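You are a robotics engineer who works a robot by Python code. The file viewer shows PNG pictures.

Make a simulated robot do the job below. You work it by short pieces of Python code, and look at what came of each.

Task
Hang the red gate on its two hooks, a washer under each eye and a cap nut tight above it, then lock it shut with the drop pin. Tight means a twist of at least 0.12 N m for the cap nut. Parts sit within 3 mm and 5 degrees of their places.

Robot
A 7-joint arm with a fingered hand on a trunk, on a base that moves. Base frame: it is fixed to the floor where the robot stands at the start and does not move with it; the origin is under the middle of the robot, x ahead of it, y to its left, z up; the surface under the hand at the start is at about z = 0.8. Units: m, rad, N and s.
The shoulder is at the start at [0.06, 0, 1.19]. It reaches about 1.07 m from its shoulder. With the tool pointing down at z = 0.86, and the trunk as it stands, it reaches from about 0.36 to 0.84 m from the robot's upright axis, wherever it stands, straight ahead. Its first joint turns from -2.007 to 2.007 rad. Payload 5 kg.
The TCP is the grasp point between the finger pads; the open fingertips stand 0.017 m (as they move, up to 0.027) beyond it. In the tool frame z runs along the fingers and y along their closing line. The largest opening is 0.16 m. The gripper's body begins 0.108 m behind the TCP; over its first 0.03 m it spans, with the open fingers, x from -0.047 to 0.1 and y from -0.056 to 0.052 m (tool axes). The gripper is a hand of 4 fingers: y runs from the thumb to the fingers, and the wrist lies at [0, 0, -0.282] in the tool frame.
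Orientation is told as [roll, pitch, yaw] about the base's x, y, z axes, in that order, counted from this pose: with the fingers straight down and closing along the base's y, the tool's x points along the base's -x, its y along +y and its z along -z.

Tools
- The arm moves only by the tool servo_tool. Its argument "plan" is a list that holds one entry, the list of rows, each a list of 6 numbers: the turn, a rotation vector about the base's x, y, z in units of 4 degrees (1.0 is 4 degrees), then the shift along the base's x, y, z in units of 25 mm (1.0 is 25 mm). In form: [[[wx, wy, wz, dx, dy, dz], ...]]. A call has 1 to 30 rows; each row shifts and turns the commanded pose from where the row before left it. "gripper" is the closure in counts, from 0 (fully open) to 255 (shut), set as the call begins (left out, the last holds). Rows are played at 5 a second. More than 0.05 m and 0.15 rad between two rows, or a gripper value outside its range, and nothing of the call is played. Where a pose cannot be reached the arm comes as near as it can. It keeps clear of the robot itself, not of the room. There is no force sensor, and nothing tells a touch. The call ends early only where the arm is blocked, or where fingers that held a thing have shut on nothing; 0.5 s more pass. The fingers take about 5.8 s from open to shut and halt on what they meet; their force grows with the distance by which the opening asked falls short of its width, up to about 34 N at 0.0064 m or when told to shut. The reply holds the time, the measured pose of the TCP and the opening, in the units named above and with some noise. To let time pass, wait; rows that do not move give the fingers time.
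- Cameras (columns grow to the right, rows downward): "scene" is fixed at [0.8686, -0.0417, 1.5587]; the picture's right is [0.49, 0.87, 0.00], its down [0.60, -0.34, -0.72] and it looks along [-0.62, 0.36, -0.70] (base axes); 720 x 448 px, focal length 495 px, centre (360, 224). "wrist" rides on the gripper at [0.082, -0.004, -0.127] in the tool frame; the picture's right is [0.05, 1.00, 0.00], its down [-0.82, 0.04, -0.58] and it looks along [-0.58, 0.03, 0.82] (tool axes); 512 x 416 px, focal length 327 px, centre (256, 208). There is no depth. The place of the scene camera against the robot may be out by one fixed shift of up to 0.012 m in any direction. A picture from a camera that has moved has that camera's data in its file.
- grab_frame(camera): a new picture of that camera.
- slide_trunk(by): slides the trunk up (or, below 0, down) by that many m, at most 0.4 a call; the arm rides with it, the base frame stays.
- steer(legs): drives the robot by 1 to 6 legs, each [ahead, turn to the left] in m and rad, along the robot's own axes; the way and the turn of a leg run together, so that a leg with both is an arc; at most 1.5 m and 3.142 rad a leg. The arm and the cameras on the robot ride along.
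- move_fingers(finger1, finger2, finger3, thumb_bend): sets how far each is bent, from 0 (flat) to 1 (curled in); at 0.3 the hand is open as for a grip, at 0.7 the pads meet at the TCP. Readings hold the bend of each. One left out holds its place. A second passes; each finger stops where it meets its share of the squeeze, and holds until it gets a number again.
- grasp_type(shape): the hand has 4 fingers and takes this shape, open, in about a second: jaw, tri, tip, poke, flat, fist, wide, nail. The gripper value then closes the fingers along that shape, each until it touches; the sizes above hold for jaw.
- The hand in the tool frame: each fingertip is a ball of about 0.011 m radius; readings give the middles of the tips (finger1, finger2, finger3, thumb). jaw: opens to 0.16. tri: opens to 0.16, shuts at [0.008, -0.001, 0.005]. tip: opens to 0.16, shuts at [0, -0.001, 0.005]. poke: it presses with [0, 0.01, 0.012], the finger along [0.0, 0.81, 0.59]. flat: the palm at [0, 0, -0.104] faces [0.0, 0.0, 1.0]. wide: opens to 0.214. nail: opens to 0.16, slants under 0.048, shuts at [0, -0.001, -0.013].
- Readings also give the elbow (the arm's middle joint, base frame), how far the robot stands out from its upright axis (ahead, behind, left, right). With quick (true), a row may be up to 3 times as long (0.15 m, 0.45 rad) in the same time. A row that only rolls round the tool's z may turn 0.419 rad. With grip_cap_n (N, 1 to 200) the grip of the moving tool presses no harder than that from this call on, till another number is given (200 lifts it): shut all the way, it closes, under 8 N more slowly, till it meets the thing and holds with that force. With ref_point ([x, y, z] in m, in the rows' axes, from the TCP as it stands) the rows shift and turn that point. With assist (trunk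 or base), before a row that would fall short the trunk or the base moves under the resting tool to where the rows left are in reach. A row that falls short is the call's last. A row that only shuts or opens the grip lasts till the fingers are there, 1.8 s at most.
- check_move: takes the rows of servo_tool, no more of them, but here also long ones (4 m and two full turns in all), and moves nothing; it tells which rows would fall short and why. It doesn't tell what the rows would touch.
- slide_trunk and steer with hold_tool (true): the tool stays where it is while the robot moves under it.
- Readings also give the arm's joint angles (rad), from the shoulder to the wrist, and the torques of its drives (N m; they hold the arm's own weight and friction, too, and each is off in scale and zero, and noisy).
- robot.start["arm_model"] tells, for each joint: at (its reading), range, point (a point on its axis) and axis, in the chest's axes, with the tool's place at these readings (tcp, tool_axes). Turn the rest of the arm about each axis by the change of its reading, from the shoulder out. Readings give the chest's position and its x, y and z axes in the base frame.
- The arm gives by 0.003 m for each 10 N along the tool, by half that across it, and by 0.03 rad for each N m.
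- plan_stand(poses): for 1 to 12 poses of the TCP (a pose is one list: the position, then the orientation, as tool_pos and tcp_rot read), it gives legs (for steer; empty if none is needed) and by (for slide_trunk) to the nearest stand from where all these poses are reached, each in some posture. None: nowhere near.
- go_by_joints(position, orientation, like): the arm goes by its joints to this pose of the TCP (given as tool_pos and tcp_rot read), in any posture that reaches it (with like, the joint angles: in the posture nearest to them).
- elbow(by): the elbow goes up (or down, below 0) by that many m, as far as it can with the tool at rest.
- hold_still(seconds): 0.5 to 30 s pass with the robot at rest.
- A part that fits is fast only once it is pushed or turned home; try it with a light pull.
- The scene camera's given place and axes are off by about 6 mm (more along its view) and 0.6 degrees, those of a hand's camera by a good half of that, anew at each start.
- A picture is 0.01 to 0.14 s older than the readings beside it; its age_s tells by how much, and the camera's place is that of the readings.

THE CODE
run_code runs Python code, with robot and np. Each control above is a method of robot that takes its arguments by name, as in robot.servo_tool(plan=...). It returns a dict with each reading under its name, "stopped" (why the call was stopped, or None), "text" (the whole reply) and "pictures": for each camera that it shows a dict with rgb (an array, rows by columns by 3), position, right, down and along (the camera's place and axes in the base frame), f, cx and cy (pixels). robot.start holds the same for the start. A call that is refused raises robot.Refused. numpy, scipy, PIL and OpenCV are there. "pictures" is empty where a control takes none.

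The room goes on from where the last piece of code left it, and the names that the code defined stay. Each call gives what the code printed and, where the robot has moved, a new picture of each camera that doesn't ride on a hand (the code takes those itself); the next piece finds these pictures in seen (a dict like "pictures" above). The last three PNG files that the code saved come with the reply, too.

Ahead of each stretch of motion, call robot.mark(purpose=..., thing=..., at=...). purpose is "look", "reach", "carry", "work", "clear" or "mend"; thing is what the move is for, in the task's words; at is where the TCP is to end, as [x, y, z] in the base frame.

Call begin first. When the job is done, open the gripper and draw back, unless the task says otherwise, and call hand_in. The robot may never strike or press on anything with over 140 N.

Request:
begin()

```text
The code runs in /workdir/runs/start0.
t: 0.0
tool_pos: [0.3391, 0.4264, 1.2383]
tcp_rot: [0.002, -0.001, 0.001]
grip_width: 0.16
shape: jaw
bend: [0.3, 0.3, 0.3, 0.3]
fingertips: [[0.0294, 0.0894, 0.007], [0.0005, 0.0898, 0.007], [-0.0296, 0.0902, 0.0065], [-0.0001, -0.0918, 0.0044]]
joint angles: [-0.382, 0.257, 0.738, 1.571, -0.672, 1.651, -0.932]
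joint torques: [-0.9, -18.48, 1.78, -13.05, -0.02, 0.07, -0.03]
elbow: [0.1695, 0.0734, 1.557]
trunk travel left (down, up): [-0.799, 0.191]
robot x, y, heading: [-0.0025, 0.0019, 0.002]
stands out: [0.405, 0.302, 0.529, 0.345]
chest position: [0.0013, 0.0003, 1.1897]
chest axes: [[1.0, 0.0, 0.0], [0.0, 1.0, -0.0002], [0.0, 0.0002, 1.0]]
at 0 s; pictures: scene
```

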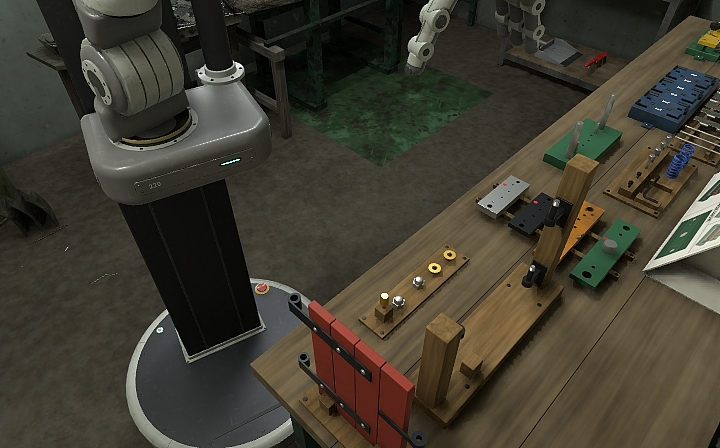

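```python
import cv2, json
from PIL import Image
print({k:v for k,v in robot.start.items() if k not in('pictures','text')})
s=robot.grab_frame(camera='scene')
w=robot.grab_frame(camera='wrist')
S=s['pictures']['scene'];W=w['pictures']['wrist']
for P in (S,W): print({k:v for k,v in P.items() if k!='rgb'})
def crop(P,box,z,name):
    im=P['rgb'] if isinstance(P,dict) else P
    x0,y0,x1,y1=box
    c=cv2.resize(np.ascontiguousarray(im[y0:y1,x0:x1]).astype(np.uint8),None,fx=z,fy=z,interpolation=cv2.INTER_CUBIC)
    Image.fromarray(c).save(name)
crop(S,(270,230,490,448),5,'a.png')
crop(S,(420,130,640,348),5,'b.png')
crop(W,(0,0,512,416),2,'c.png')
```

```text
{'stopped': None, 't': 0.0, 'tool_pos': [0.3391, 0.4264, 1.2383], 'tcp_rot': [0.002, -0.001, 0.001], 'grip_width': 0.16, 'shape': 'jaw', 'bend': [0.3, 0.3, 0.3, 0.3], 'fingertips': [[0.0294, 0.0894, 0.007], [0.0005, 0.0898, 0.007], [-0.0296, 0.0902, 0.0065], [-0.0001, -0.0918, 0.0044]], 'joint angles': [-0.382, 0.257, 0.738, 1.571, -0.672, 1.651, -0.932], 'joint torques': [-0.9, -18.48, 1.78, -13.05, -0.02, 0.07, -0.03], 'elbow': [0.1695, 0.0734, 1.557], 'trunk travel left (down, up)': [-0.799, 0.191], 'robot x, y, heading': [-0.0025, 0.0019, 0.002], 'stands out': [0.405, 0.302, 0.529, 0.345], 'chest position': [0.0013, 0.0003, 1.1897], 'chest axes': [[1.0, 0.0, 0.0], [0.0, 1.0, -0.0002], [0.0, 0.0002, 1.0]], 'arm_model': {'at': [-0.38135, 0.25744, 0.7374, 1.57115, -0.6716, 1.65143, -0.93218], 'range': [[-1.95477, 1.95477], [-0.31416, 2.70526], [-2.56563, 2.56563], [0.03491, 2.56563], [-2.86234, 2.86234], [-2.86234, 2.86234], [-3.00197, 3.00197]], 'point': [[0.06, -0.0002, -0.0999], [0.06, -0.0002, 0.0001], [0.0874, 0.0108, 0.1123], [0.1677, 0.0716, 0.3668], [0.2292, 0.1874, 0.3813], [0.3399, 0.4254, 0.3309], [0.3399, 0.4255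, 0.2609]], 'axis': [[0.0, 0.0002, -1.0], [-0.3722, 0.9281, 0.0002], [0.2363, 0.0946, 0.9671], [-0.879, 0.445, 0.1712], [0.414, 0.8905, -0.1885], [-0.5161, 0.6959, -0.4993], [0.0001, 0.0014, -1.0]], 'slides': [False, False, False, False, False, False, False], 'tcp': [0.3399, 0.4258, 0.0492], 'tool_axes': [[-1.0, 0.0, -0.0001], [0.0, 1.0, 0.0014], [0.0001, 0.0014, -1.0]]}}
{'position': array([ 0.8686, -0.0417,  1.5587]), 'right': array([0.4945, 0.8692, 0.    ]), 'down': array([ 0.6049, -0.3441, -0.7181]), 'along': array([-0.6242,  0.3551, -0.6959]), 'f': 494.9, 'cx': 360.0, 'cy': 224.0, 'age_s': 0.077}
{'position': array([0.2577, 0.4225, 1.3663]), 'right': array([-0.0509,  0.9987,  0.0013]), 'down': array([0.8153, 0.0409, 0.5775]), 'along': array([ 0.5767,  0.0305, -0.8164]), 'f': 326.9, 'cx': 256.0, 'cy': 208.0, 'age_s': 0.024}
at 0 s; pictures: a.png, b.png, c.png
```

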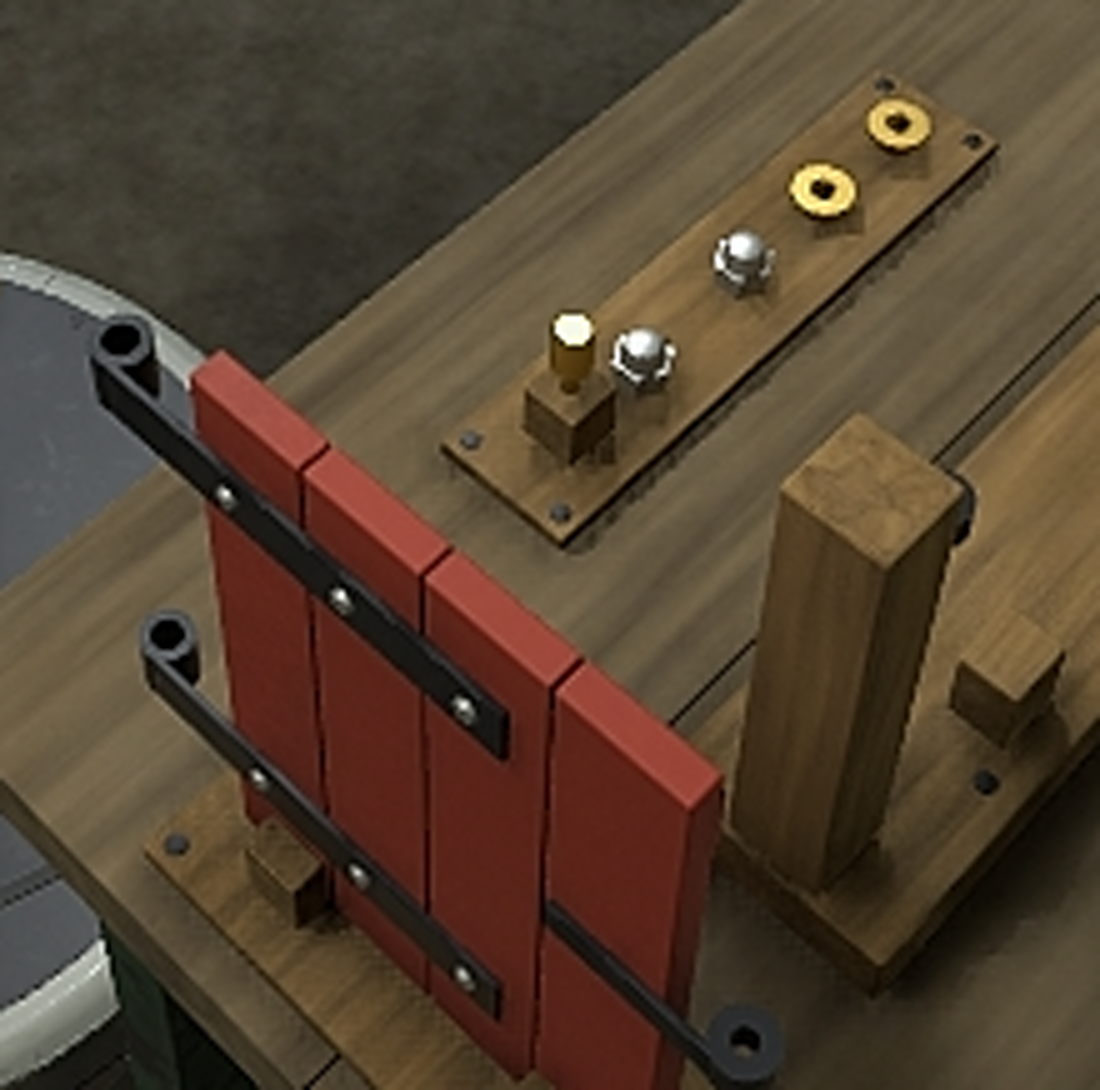

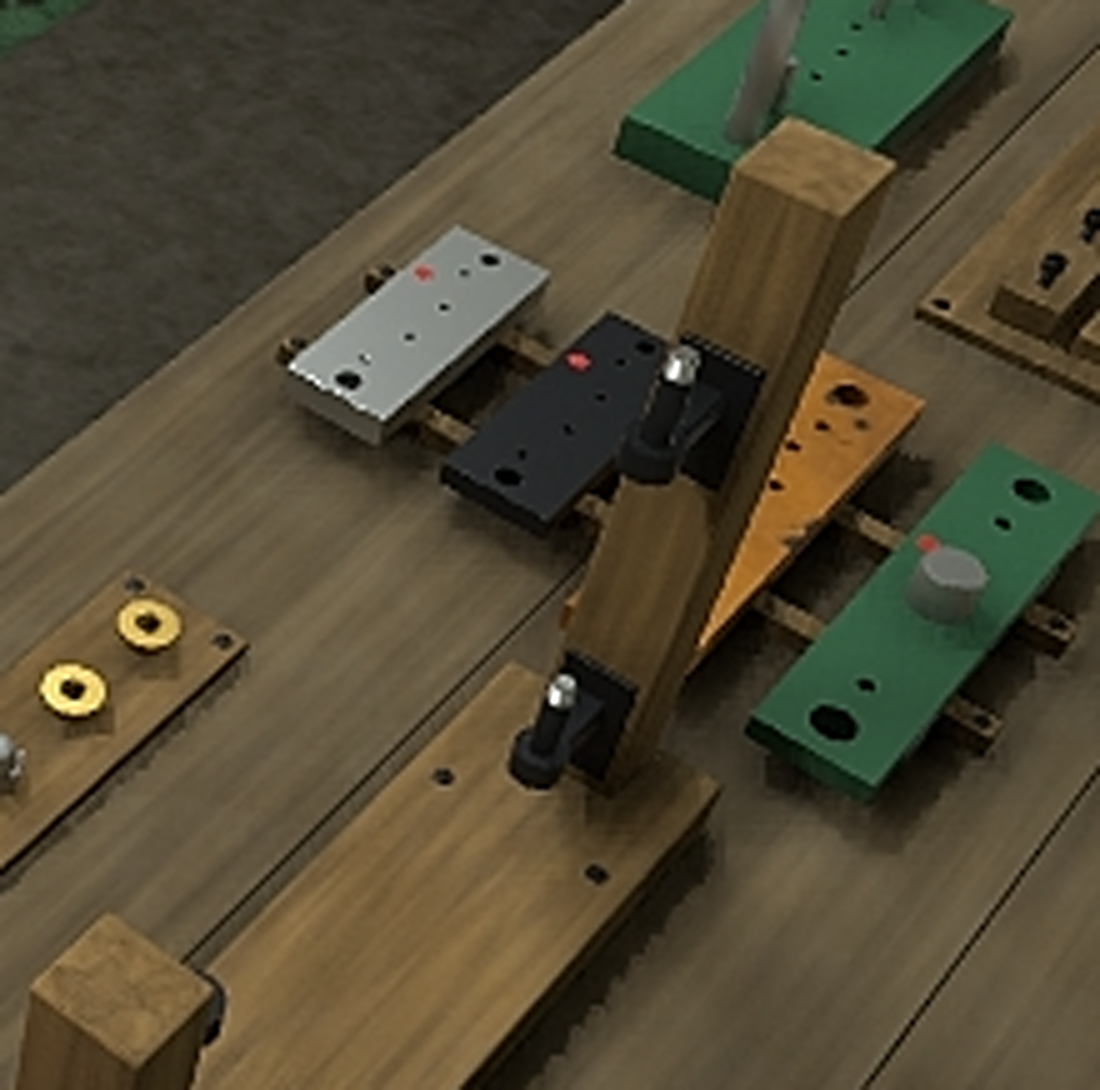

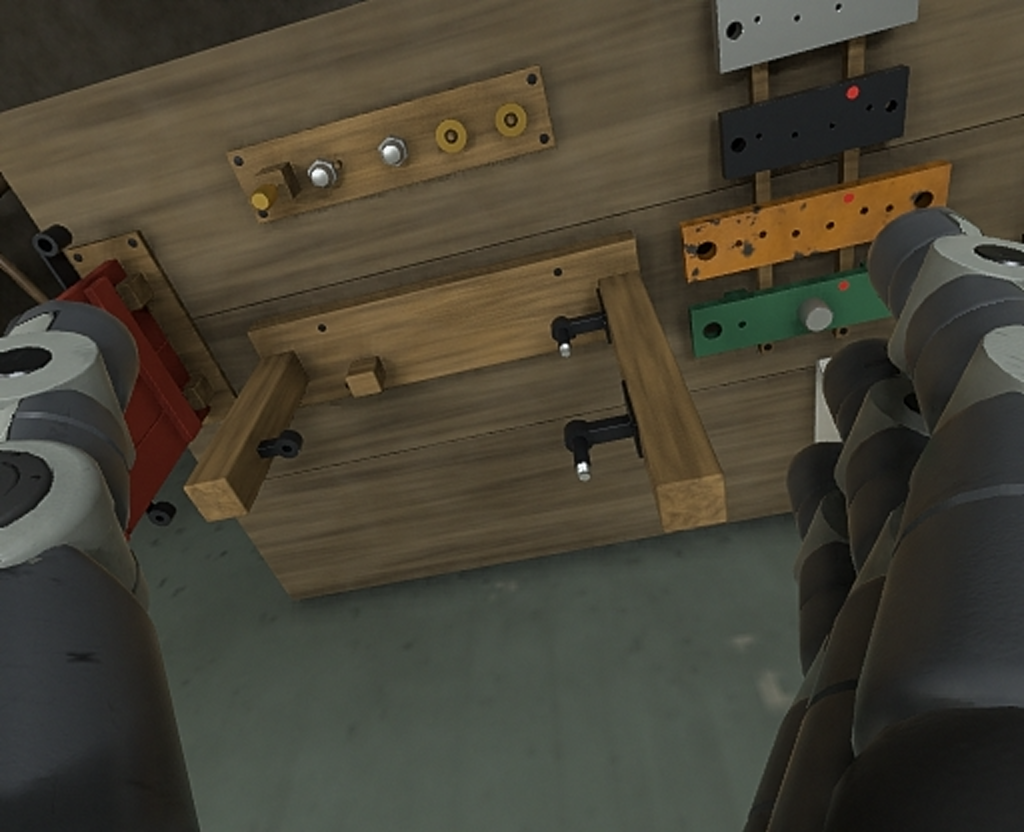

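```python
def avg(cam,n=6):
    Ps=[robot.grab_frame(camera=cam)['pictures'][cam] for _ in range(n)]
    P=dict(Ps[-1]); P['rgb']=np.mean([p['rgb'].astype(float) for p in Ps],0).round().astype(np.uint8)
    for k in('position','right','down','along'): P[k]=np.mean([p[k] for p in Ps],0)
    return P
S0=avg('scene');W0=avg('wrist')
def crop(P,box,z,name,pts=None,gamma=1.0,grid=10):
    im=P['rgb'] if isinstance(P,dict) else P
    x0,y0,x1,y1=box
    c=cv2.resize(np.ascontiguousarray(im[y0:y1,x0:x1]).astype(np.uint8),None,fx=z,fy=z,interpolation=cv2.INTER_CUBIC)
    if gamma!=1: c=(255*(c/255.)**gamma).astype(np.uint8)
    c=np.ascontiguousarray(c)
    if grid:
        for x in range((x0//grid+1)*grid,x1,grid):
            X=int((x-x0+0.5)*z); cv2.line(c,(X,0),(X,8),(255,255,0),1)
            if x%(2*grid)==0: cv2.putText(c,str(x),(X-12,20),0,0.4,(255,255,0),1)
        for y in range((y0//grid+1)*grid,y1,grid):
            Y=int((y-y0+0.5)*z); cv2.line(c,(0,Y),(8,Y),(255,255,0),1)
            if y%(2*grid)==0: cv2.putText(c,str(y),(10,Y+4),0,0.4,(255,255,0),1)
    if pts is not None:
        for p in pts:
            X=int(round((p[0]-x0+0.5)*z));Y=int(round((p[1]-y0+0.5)*z))
            cv2.circle(c,(X,Y),2,(0,255,255),-1)
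    Image.fromarray(c).save(name)
crop(W0,(100,20,290,120),6,'a.png',gamma=0.7)
crop(W0,(250,110,380,280),6,'b.png',gamma=0.6)
crop(W0,(0,100,200,280),5,'c.png',gamma=0.6)
print(W0['position'],W0['along'], robot.grab_frame(camera='wrist')['t'] if 't' in w else w.keys())
```

```text
[0.2577 0.4225 1.3663] [ 0.5767  0.0305 -0.8164] dict_keys(['stopped', 'text', 'taken', 'pictures'])
at 0 s; pictures: a.png, b.png, c.png
```

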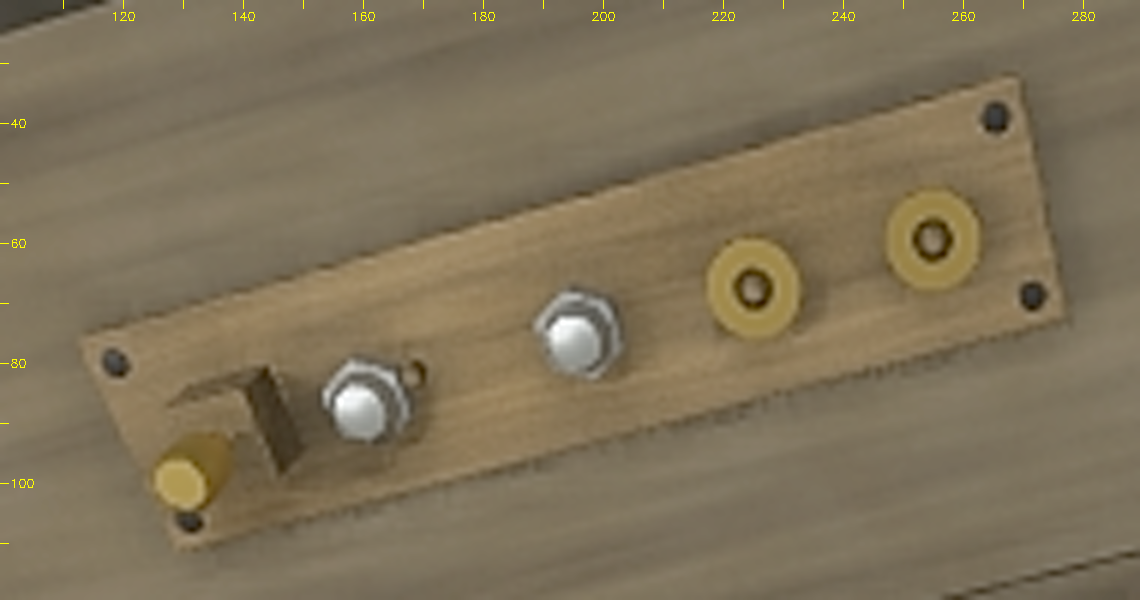

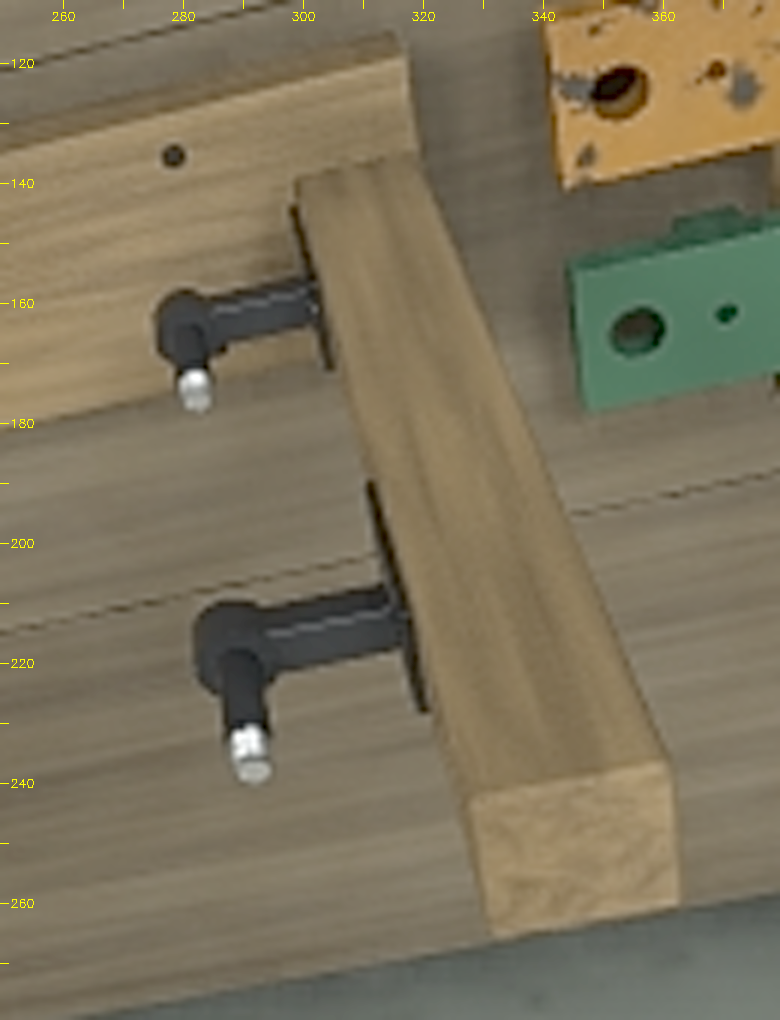

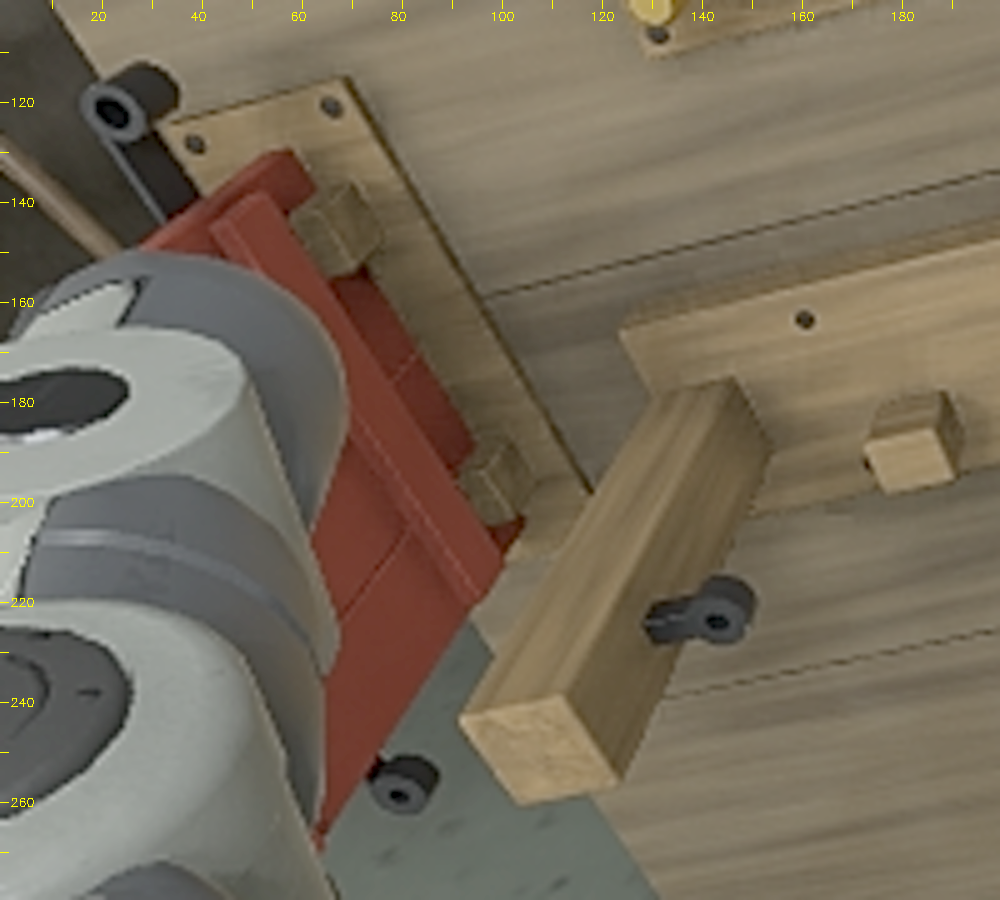

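```python
crop(S0,(350,235,480,345),8,'a.png',gamma=0.7)
crop(S0,(490,145,610,320),6,'b.png',gamma=0.6)
crop(S0,(280,285,500,448),5,'c.png',gamma=0.6)
```

```text
at 0 s; pictures: a.png, b.png, c.png
```

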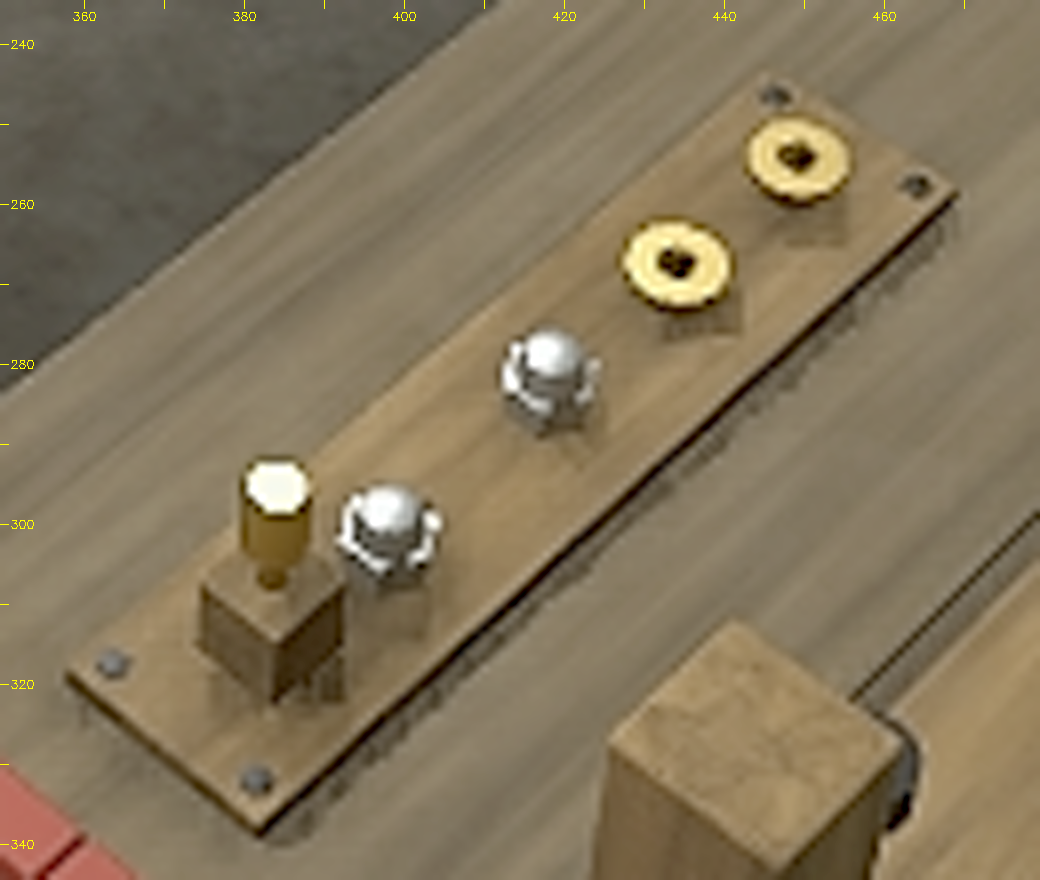

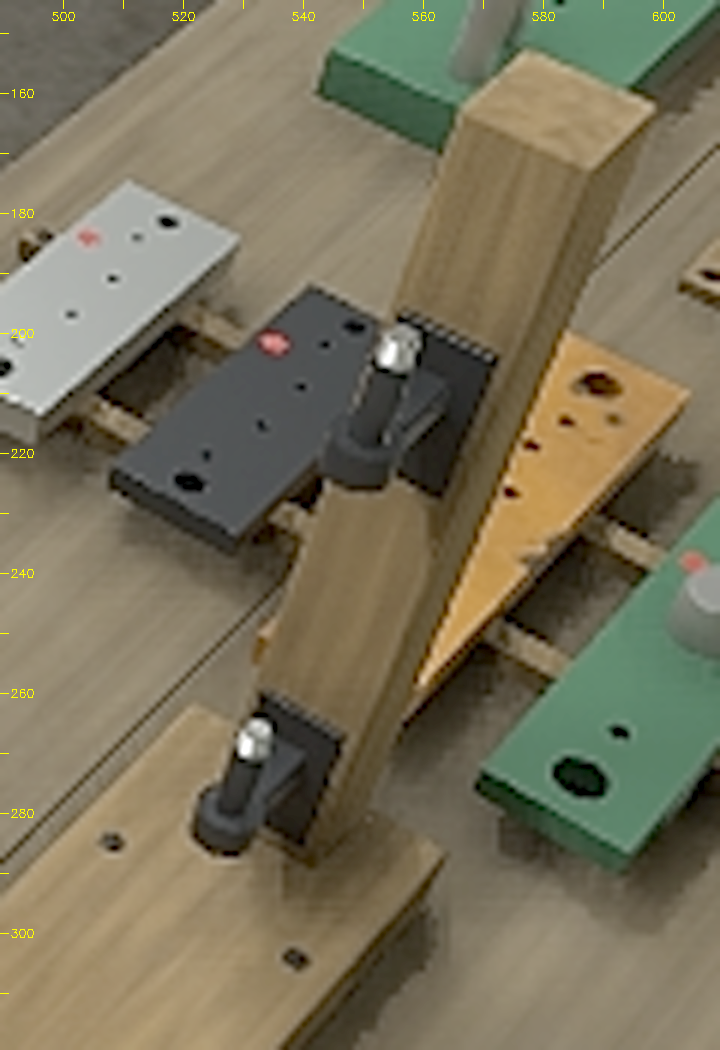

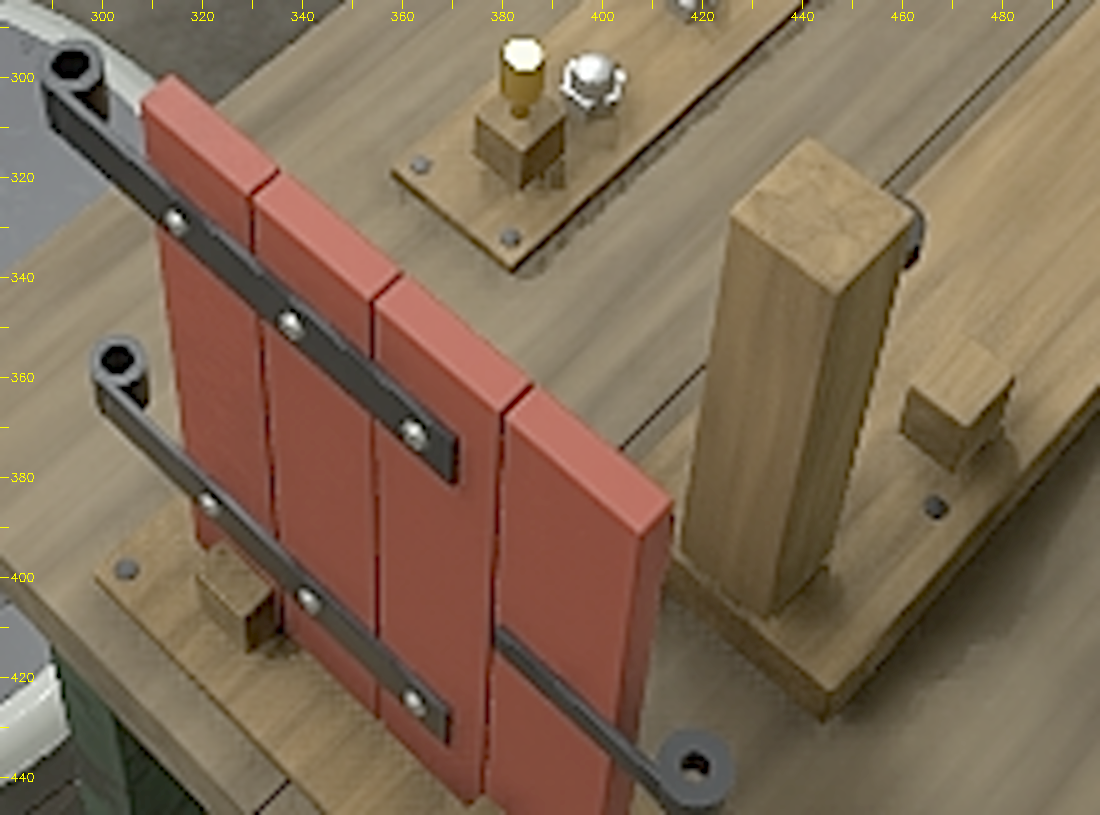

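```python
def crop(P,box,z,name,pts=None,gamma=1.0,grid=10,lines=None):
    im=P['rgb'] if isinstance(P,dict) else P
    x0,y0,x1,y1=[int(v) for v in box]; x0=max(x0,0);y0=max(y0,0)
    c=cv2.resize(np.ascontiguousarray(im[y0:y1,x0:x1]).astype(np.uint8),None,fx=z,fy=z,interpolation=cv2.INTER_CUBIC)
    if gamma!=1: c=(255*(c/255.)**gamma).astype(np.uint8)
    c=np.ascontiguousarray(c)
    if grid:
        for x in range((x0//grid+1)*grid,x1,grid):
            X=int((x-x0)*z); cv2.line(c,(X,0),(X,8),(255,255,0),1)
            if x%(2*grid)==0: cv2.putText(c,str(x),(X-12,20),0,0.4,(255,255,0),1)
        for y in range((y0//grid+1)*grid,y1,grid):
            Y=int((y-y0)*z); cv2.line(c,(0,Y),(8,Y),(255,255,0),1)
            if y%(2*grid)==0: cv2.putText(c,str(y),(10,Y+4),0,0.4,(255,255,0),1)
    if pts is not None:
        for p in pts:
            X=int(round((p[0]-x0)*z));Y=int(round((p[1]-y0)*z))
            cv2.circle(c,(X,Y),2,(0,255,255),-1)
    if lines is not None:
        for i,L in enumerate(lines):
            L=((np.array(L)-[x0,y0])*z).round().astype(np.int32)
            cv2.polylines(c,[L],False,[(0,255,255),(255,0,255),(0,255,0),(255,128,0)][i%4],1,cv2.LINE_AA)
    Image.fromarray(c).save(name)
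def ray(P,uv):
    d=P['along']+P['right']*(uv[0]-P['cx'])/P['f']+P['down']*(uv[1]-P['cy'])/P['f']
    return np.array(P['position']),d/np.linalg.norm(d)
def proj(P,X):
    d=np.array(X)-P['position']
    z=d@P['along']
    return np.stack([P['cx']+P['f']*(d@P['right'])/z,P['cy']+P['f']*(d@P['down'])/z],-1)
def tri(*obs):
    A=np.zeros((3,3));b=np.zeros(3);rs=[]
    for P,uv in obs:
        o,d=ray(P,uv);M=np.eye(3)-np.outer(d,d);A+=M;b+=M@o;rs.append((M,o))
    X=np.linalg.solve(A,b)
    return X,[float(np.linalg.norm(M@(X-o))) for M,o in rs]
def onz(P,uv,z):
    o,d=ray(P,uv);return o+d*(z-o[2])/d[2]
def c(x0,y0,z): return lambda X,Y:(x0+X/z,y0+Y/z)
sa,sb,sc=c(350,235,8),c(490,145,6),c(280,285,5)
wa,wb,wc=c(100,20,6),c(250,110,6),c(0,100,5)
M0={'trayS1':(sa(776,96),wa(995,117)),'trayS2':(sa(916,185),wa(1032,296)),'trayS3':(sa(113,663),wa(116,362)),'trayS4':(sa(256,780),wa(189,521)),
'washA':(sa(798,157),wa(933,240)),'washB':(sa(677,262),wa(754,288)),'nutA':(sa(549,365),wa(577,340)),'nutB':(sa(390,520),wa(361,409)),'pintop':(sa(277,486),wa(180,484)),
'postH1':(sb(529,51),wb(668,761)),'postH2':(sb(655,104),wb(682,905)),'postH3':(sb(587,170),wb(493,940)),'postH4':(sb(460,114),wb(470,798)),
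'hookU':(sb(401,338),wb(253,770)),'hookL':(sb(258,727),wb(197,400)),'baseS1':(sb(112,842),wb(174,156)),
'postL1':(sc(808,138),wc(565,695)),'postL2':(sc(912,213),wc(623,783)),'postL3':(sc(836,294),wc(521,805)),'postL4':(sc(731,214),wc(461,718)),
'eyeL':(sc(118,359),wc(112,112)),'latch':(sc(694,767),wc(399,795)),'standS':(sc(127,569),wc(195,144)),'blk':(sc(964,425),wc(886,493)),'blk2':(sc(1014,378),wc(957,478))}
np.set_printoptions(precision=4,suppress=True,linewidth=160)
X0={}
for k,(a,b) in M0.items():
    X,e=tri((S0,a),(W0,b));X0[k]=X;print(k,X,np.round(e,4))
```

```text
trayS1 [0.3418 0.4513 0.8129] [0.0116 0.0116]
trayS2 [0.3841 0.464  0.8116] [0.0113 0.0113]
trayS3 [0.4109 0.217  0.8158] [0.0091 0.0091]
trayS4 [0.4535 0.2289 0.8152] [0.0089 0.0089]
washA [0.3692 0.4366 0.8235] [0.0111 0.0111]
washB [0.3827 0.3902 0.8242] [0.0106 0.0106]
nutA [0.3965 0.3436 0.8281] [0.0099 0.0099]
nutB [0.4167 0.2856 0.8296] [0.01 0.01]
pintop [0.4241 0.2498 0.8739] [0.0092 0.0092]
postH1 [0.4875 0.5563 1.0976] [0.0089 0.0089]
postH2 [0.5209 0.5658 1.0992] [0.0079 0.0079]
postH3 [0.5311 0.5306 1.0996] [0.0073 0.0073]
postH4 [0.4976 0.5213 1.0978] [0.0084 0.0084]
hookU [0.525  0.4876 1.0593] [0.0081 0.0081]
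hookL [0.5233 0.4872 0.9102] [0.0096 0.0096]
baseS1 [0.4902 0.4836 0.8254] [0.0104 0.0104]
postL1 [0.5768 0.2412 1.0125] [0.0075 0.0075]
postL2 [0.6102 0.2509 1.0127] [0.0068 0.0068]
postL3 [0.62   0.2191 1.0132] [0.0067 0.0067]
postL4 [0.5864 0.2098 1.0128] [0.0072 0.0072]
eyeL [0.4643 0.0786 0.8763] [0.008 0.008]
latch [0.6812 0.14   0.9496] [0.0066 0.0066]
standS [0.4992 0.0604 0.8166] [0.0078 0.0078]
blk [0.6078 0.2996 0.8586] [0.0079 0.0079]
blk2 [0.6017 0.3256 0.8554] [0.0076 0.0076]
at 0 s; pictures: none, as the robot has not moved
```

```python
crop(S0,(390,0,570,90),6,'a.png',gamma=0.6)
crop(W0,(0,0,512,416),2,'b.png',gamma=0.5,grid=20)
print(robot.start['text'])
print(w['text'],w['taken'])
print([m for m in dir(robot) if not m.startswith('_')])
```

```text
t: 0.0
tool_pos: [0.3391, 0.4264, 1.2383]
tcp_rot: [0.002, -0.001, 0.001]
grip_width: 0.16
shape: jaw
bend: [0.3, 0.3, 0.3, 0.3]
fingertips: [[0.0294, 0.0894, 0.007], [0.0005, 0.0898, 0.007], [-0.0296, 0.0902, 0.0065], [-0.0001, -0.0918, 0.0044]]
joint angles: [-0.382, 0.257, 0.738, 1.571, -0.672, 1.651, -0.932]
joint torques: [-0.9, -18.48, 1.78, -13.05, -0.02, 0.07, -0.03]
elbow: [0.1695, 0.0734, 1.557]
trunk travel left (down, up): [-0.799, 0.191]
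robot x, y, heading: [-0.0025, 0.0019, 0.002]
stands out: [0.405, 0.302, 0.529, 0.345]
chest position: [0.0013, 0.0003, 1.1897]
chest axes: [[1.0, 0.0, 0.0], [0.0, 1.0, -0.0002], [0.0, 0.0002, 1.0]]
taken 
['Refused', 'start']
at 0 s; pictures: a.png, b.png
```

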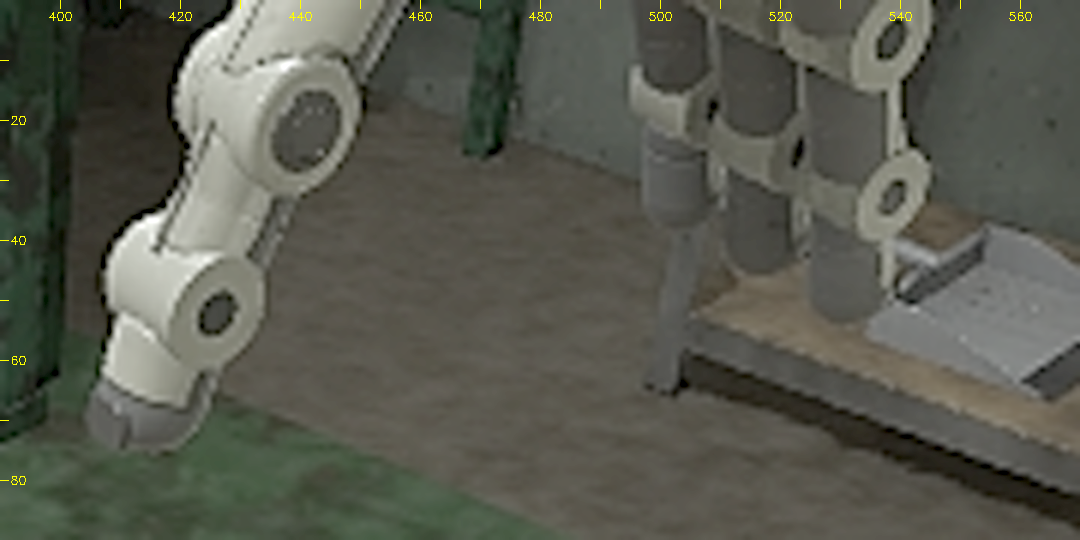

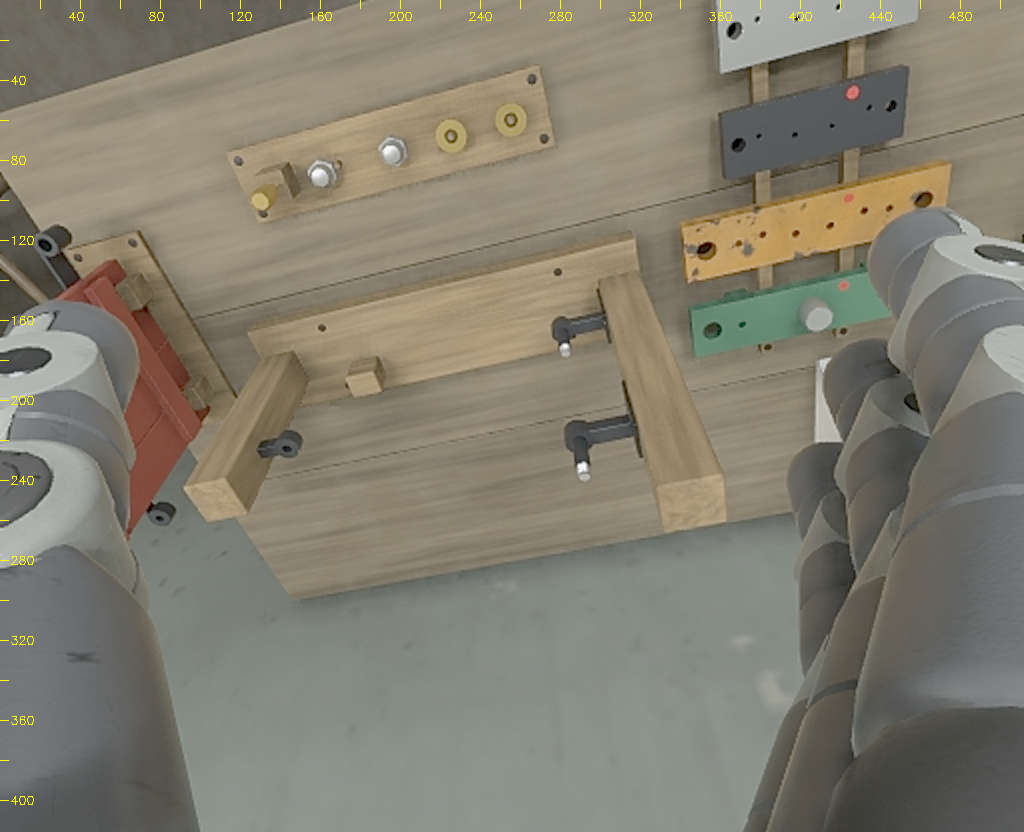

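```python
robot.mark(purpose='reach',thing='washer',at=[0.369,0.437,0.82])
r=robot.grasp_type(shape='tip');print(r['text'])
S1=avg('scene');W1=avg('wrist')
print({k:v for k,v in W1.items() if k!='rgb'})
crop(S1,(390,0,590,90),5,'a.png',gamma=0.6)
crop(W1,(0,0,512,416),2,'b.png',gamma=0.6,grid=20)
```

```text
t: 0.9
tool_pos: [0.3391, 0.4264, 1.2383]
tcp_rot: [0.002, -0.001, 0.001]
grip_width: 0.16
shape: tip
bend: [0.02, 0.3, 0.02, 0.25]
fingertips: [[0.0299, 0.1242, -0.0143], [0.0005, 0.0898, 0.007], [-0.0304, 0.1242, -0.0134], [0.0002, -0.0933, 0.004]]
joint angles: [-0.38, 0.257, 0.738, 1.571, -0.672, 1.651, -0.932]
joint torques: [-0.98, -19.05, 2.17, -12.88, -0.07, 0.0, 0.02]
elbow: [0.1695, 0.0734, 1.557]
trunk travel left (down, up): [-0.799, 0.191]
robot x, y, heading: [-0.0025, 0.0019, 0.002]
stands out: [0.405, 0.302, 0.565, 0.345]
chest position: [0.0013, 0.0003, 1.1897]
chest axes: [[1.0, 0.0, 0.0], [0.0, 1.0, -0.0002], [0.0, 0.0002, 1.0]]
{'position': array([0.2578, 0.4225, 1.3663]), 'right': array([-0.0509,  0.9987,  0.0015]), 'down': array([0.8154, 0.0407, 0.5774]), 'along': array([ 0.5766,  0.0306, -0.8164]), 'f': 326.9, 'cx': 256.0, 'cy': 208.0, 'age_s': 0.02}
at 1 s; pictures: scene, a.png, b.png
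```

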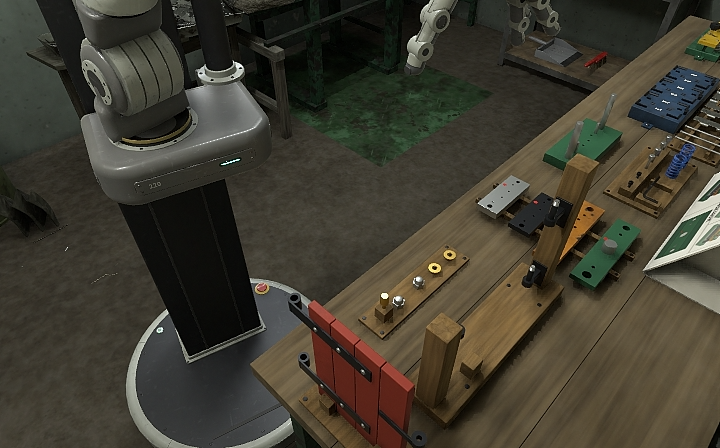

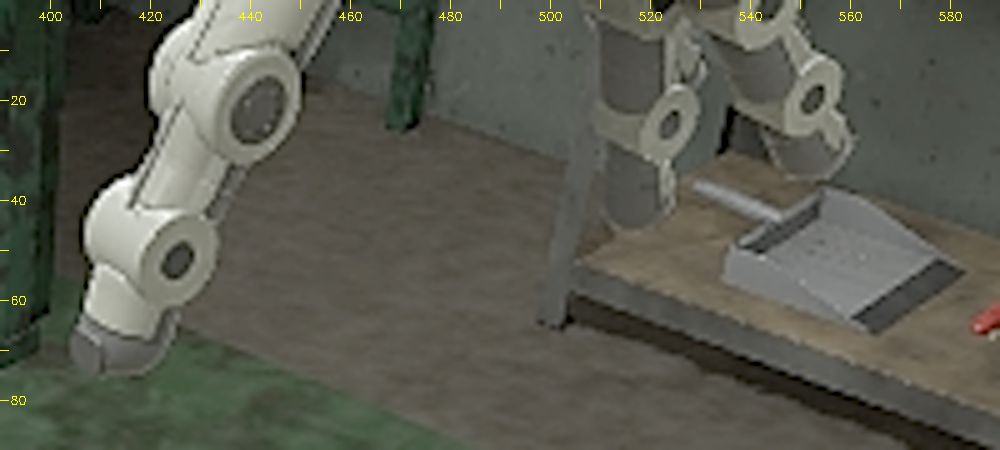

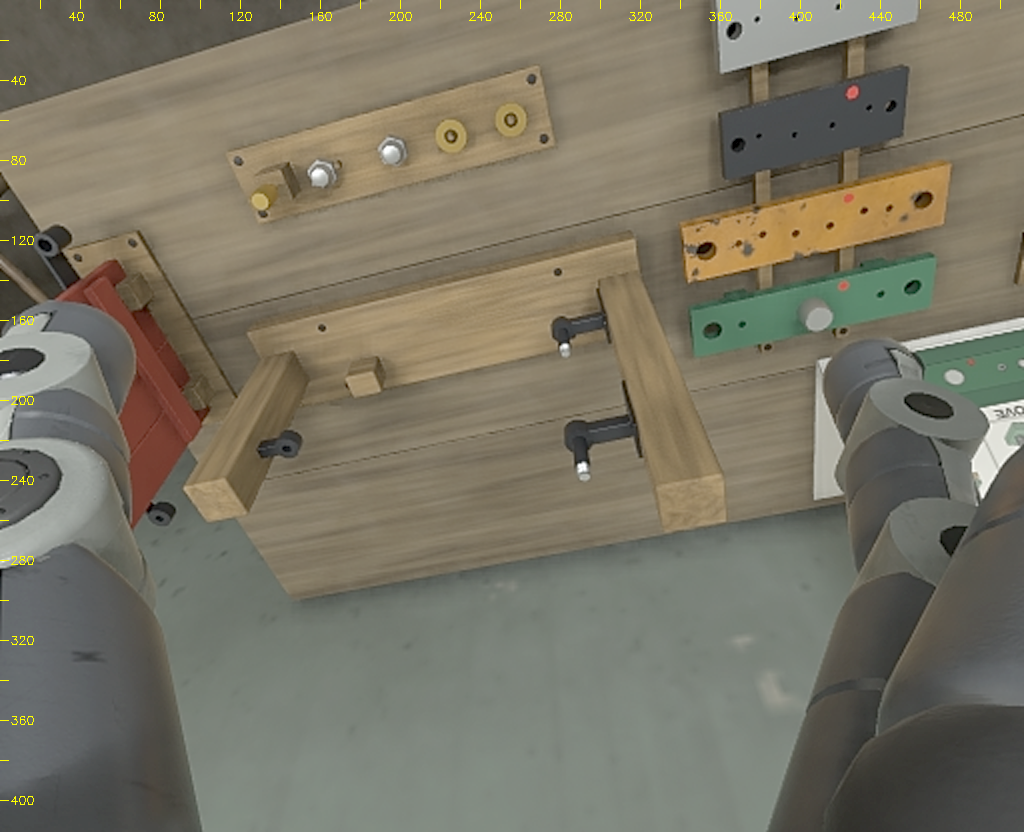

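```python
from scipy.spatial.transform import Rotation as Rot
from scipy.optimize import least_squares
IM={'S0':S0,'W0':W0,'S1':S1,'W1':W1}
OBS=[]
for k,(a,b) in M0.items():
    sg=1.5 if k in('nutA','nutB','blk','blk2') else 0.5
    OBS+=[('S0',k,a,sg),('W0',k,b,sg)]
def Rcam(P): 
    R=np.array([P['right'],P['down'],P['along']]).T
    return Rot.from_matrix(R).as_matrix()
CAL={'S':np.zeros(6),'W':np.zeros(6)}
def corr(P,x=None):
    kind='S' if P['cx']>300 else 'W'
    if x is None: x=CAL[kind]
    if '_R' not in P: P['_R']=Rcam(P)
    R=P['_R'];R2=R@Rot.from_rotvec(x[3:6]).as_matrix()
    Q=dict(P);Q['position']=P['position']+R@x[:3];Q['right'],Q['down'],Q['along']=R2.T;Q['_R']=R2
    return Q
R0=np.diag([-1.,1,-1])
def Rtool(rpy): return Rot.from_euler('xyz',rpy).as_matrix()@R0
# nominal mount
am=robot.start['arm_model']
Rt=np.array(robot.start['chest axes']).T@np.array(am['tool_axes']).T
print(Rt, Rtool(robot.start['tcp_rot']))
print('mount R',Rt.T@Rcam(W0)); print('mount t',Rt.T@(W0['position']-np.array(robot.start['tool_pos'])))
T0=np.array([0.3397,0.4265,1.2390])
KNOWN=[('S1',T0+Rt@np.array([0.0,0.090,0.007]),(390+640/5,197/5),1.5),('S1',T0+Rt@np.array([0.0,-0.0933,0.004]),(390+122/5,335/5),1.5),('S1',T0+Rt@np.array([-0.030,0.1242,-0.0135]),(390+812/5,147/5),1.5)]
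SAMEZ=[['trayS1','trayS2','trayS3','trayS4'],['washA','washB'],['postH1','postH2','postH3','postH4'],['postL1','postL2','postL3','postL4']]
SAMEXY=[['hookU','hookL']]
PRIORZ=[]
PTS=dict(X0)
def BA(verbose=True):
    names=sorted({o[1] for o in OBS}); idx={n:i for i,n in enumerate(names)}
    for n in names:
        if n not in PTS: PTS[n]=tri(*[(corr(IM[o[0]]),o[2]) for o in OBS if o[1]==n])[0]
    ims=sorted({o[0] for o in OBS}|{o[0] for o in KNOWN})
    grp={i:[o for o in OBS if o[0]==i] for i in ims}
    G={i:(np.array([idx[o[1]] for o in g],int),np.array([o[2] for o in g]).reshape(-1,2),np.array([o[3] for o in g])) for i,g in grp.items()}
    def f(x):
        X=x[12:].reshape(-1,3);r=[]
        C={i:corr(IM[i],x[:6] if i[0]=='S' else x[6:12]) for i in ims}
        for i in ims:
            ii,uv,sg=G[i]
            if len(ii): r.append(((proj(C[i],X[ii])-uv)/sg[:,None]).ravel())
        for i,Xk,uv,sg in KNOWN: r.append((proj(C[i],Xk)-uv)/sg)
        for g in SAMEZ:
            z=np.array([X[idx[n],2] for n in g]); r.append((z-z.mean())/0.0002)
        for g in SAMEXY:
            z=np.array([X[idx[n],:2] for n in g]); r.append(((z-z.mean(0))/0.0001).ravel())
        for n,z,sg in PRIORZ: r.append([(X[idx[n],2]-z)/sg])
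        r.append(x[:3]/0.008);r.append(x[3:6]/np.radians(0.5));r.append(x[6:9]/0.003);r.append(x[9:12]/np.radians(0.3))
        return np.concatenate(r)
    x0=np.concatenate([CAL['S'],CAL['W'],np.array([PTS[n] for n in names]).ravel()])
    s=least_squares(f,x0,x_scale=0.001,loss='soft_l1',f_scale=2)
    CAL['S']=s.x[:6];CAL['W']=s.x[6:12]
    sd=np.sqrt(np.diag(np.linalg.pinv(s.jac.T@s.jac)))
    for n in names: PTS[n]=s.x[12+3*idx[n]:15+3*idx[n]]
    print('cost',s.cost,'n',len(s.fun)-len(x0));print('S',CAL['S'],sd[:6]);print('W',CAL['W'],sd[6:12])
    if verbose:
        for n in names:
            if verbose is True or any(n.startswith(v) for v in verbose):
                print(n,PTS[n],(sd[12+3*idx[n]:15+3*idx[n]]*1000).round(1),{o[0]:tuple(float(v) for v in (proj(corr(IM[o[0]]),PTS[n])-o[2]).round(1)) for o in OBS if o[1]==n})
BA()
for t in ([0,0.09,0.007],[0,-0.0933,0.004]): print(proj(corr(W1),T0+Rt@t),proj(W1,T0+Rt@t))
```

```text
[[-1.      0.      0.0001]
 [-0.      1.      0.0012]
 [-0.0001  0.0012 -1.    ]] [[-1.    -0.001  0.001]
 [-0.001  1.     0.002]
 [-0.001  0.002 -1.   ]]
mount R [[ 0.051  -0.8154 -0.5766]
 [ 0.9987  0.0415  0.0295]
 [-0.0001 -0.5774  0.8165]]
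mount t [ 0.0814 -0.0037 -0.128 ]
cost 10.571946430878882 n 49
S [-0.0011 -0.0019  0.0013 -0.005  -0.0163 -0.0048] [0.004  0.0041 0.0062 0.0049 0.0044 0.0043]
W [0.0022 0.0011 0.0025 0.0009 0.0026 0.0055] [0.0025 0.0026 0.002  0.0043 0.0039 0.0044]
baseS1 [0.4854 0.4798 0.8233] [2.8 3.3 5.7] {'S0': (-0.0, 0.0), 'W0': (0.0, 0.0)}
blk [0.6041 0.297  0.8548] [3.6 3.5 6.2] {'S0': (0.2, -0.0), 'W0': (-0.2, -0.1)}
blk2 [0.5978 0.323  0.8519] [3.6 3.6 6.3] {'S0': (0.4, -0.0), 'W0': (-0.4, -0.3)}
eyeL [0.4623 0.0728 0.8685] [3.2 3.7 5.3] {'S0': (-0.1, -0.0), 'W0': (0.1, 0.1)}
hookL [0.5183 0.4834 0.9092] [2.5 2.9 4.6] {'S0': (0.2, 0.2), 'W0': (0.1, 0.2)}
hookU [0.5183 0.4834 1.0596] [2.5 2.9 3.1] {'S0': (-0.0, -0.3), 'W0': (-0.2, -0.2)}
latch [0.679  0.1378 0.9452] [3.7 3.5 4.7] {'S0': (-0.1, -0.0), 'W0': (0.1, 0.1)}
nutA [0.3926 0.3397 0.8215] [3.4 3.3 6.8] {'S0': (0.2, 0.0), 'W0': (-0.2, -0.1)}
nutB [0.4131 0.2814 0.8225] [3.4 3.3 6.7] {'S0': (-0.2, -0.0), 'W0': (0.1, 0.1)}
pintop [0.421  0.2454 0.8671] [2.9 2.8 5.1] {'S0': (-0.0, -0.0), 'W0': (0.0, 0.0)}
postH1 [0.4802 0.5496 1.0996] [2.4 3.1 2.7] {'S0': (-0.6, -0.1), 'W0': (0.2, 0.5)}
postH2 [0.5136 0.5599 1.0998] [2.4 3.2 2.7] {'S0': (0.1, 0.5), 'W0': (0.0, -0.4)}
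postH3 [0.5239 0.5258 1.0997] [2.4 3.  2.7] {'S0': (0.5, 0.2), 'W0': (-0.2, -0.6)}
postH4 [0.4904 0.5158 1.0996] [2.3 2.9 2.7] {'S0': (-0.3, -0.5), 'W0': (0.0, 0.5)}
postL1 [0.5736 0.2387 1.0094] [2.9 2.9 3.7] {'S0': (-0.1, -0.1), 'W0': (0.0, 0.2)}
postL2 [0.6066 0.2488 1.0094] [3.  2.9 3.7] {'S0': (0.2, 0.1), 'W0': (-0.1, -0.2)}
postL3 [0.6168 0.2169 1.0094] [3.1 3.  3.7] {'S0': (0.1, 0.1), 'W0': (-0.0, -0.3)}
postL4 [0.5836 0.2072 1.0094] [3.  3.  3.7] {'S0': (-0.1, -0.1), 'W0': (0.0, 0.2)}
standS [0.4975 0.0547 0.8079] [3.4 3.9 6. ] {'S0': (0.0, 0.0), 'W0': (-0.0, -0.0)}
trayS1 [0.337  0.4474 0.8073] [3.1 3.1 5.8] {'S0': (-0.1, -0.1), 'W0': (0.0, 0.1)}
trayS2 [0.3794 0.4601 0.8073] [2.9 3.1 5.8] {'S0': (-0.1, -0.1), 'W0': (0.0, 0.1)}
trayS3 [0.4077 0.2122 0.8073] [3.1 3.  5.8] {'S0': (0.1, 0.0), 'W0': (-0.1, -0.1)}
trayS4 [0.4504 0.2246 0.8073] [3.  3.  5.8] {'S0': (0.1, 0.2), 'W0': (-0.0, -0.2)}
washA [0.3646 0.4327 0.8181] [2.9 3.  5.8] {'S0': (-0.0, -0.0), 'W0': (0.0, 0.0)}
washB [0.3784 0.3864 0.8181] [2.9 2.8 5.8] {'S0': (0.0, 0.0), 'W0': (-0.0, -0.0)}
[436.2973 190.7487] [439.288  193.9242]
[ 44.9946 179.1201] [ 54.5199 180.5817]
at 1 s; pictures: none, as the robot has not moved
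```

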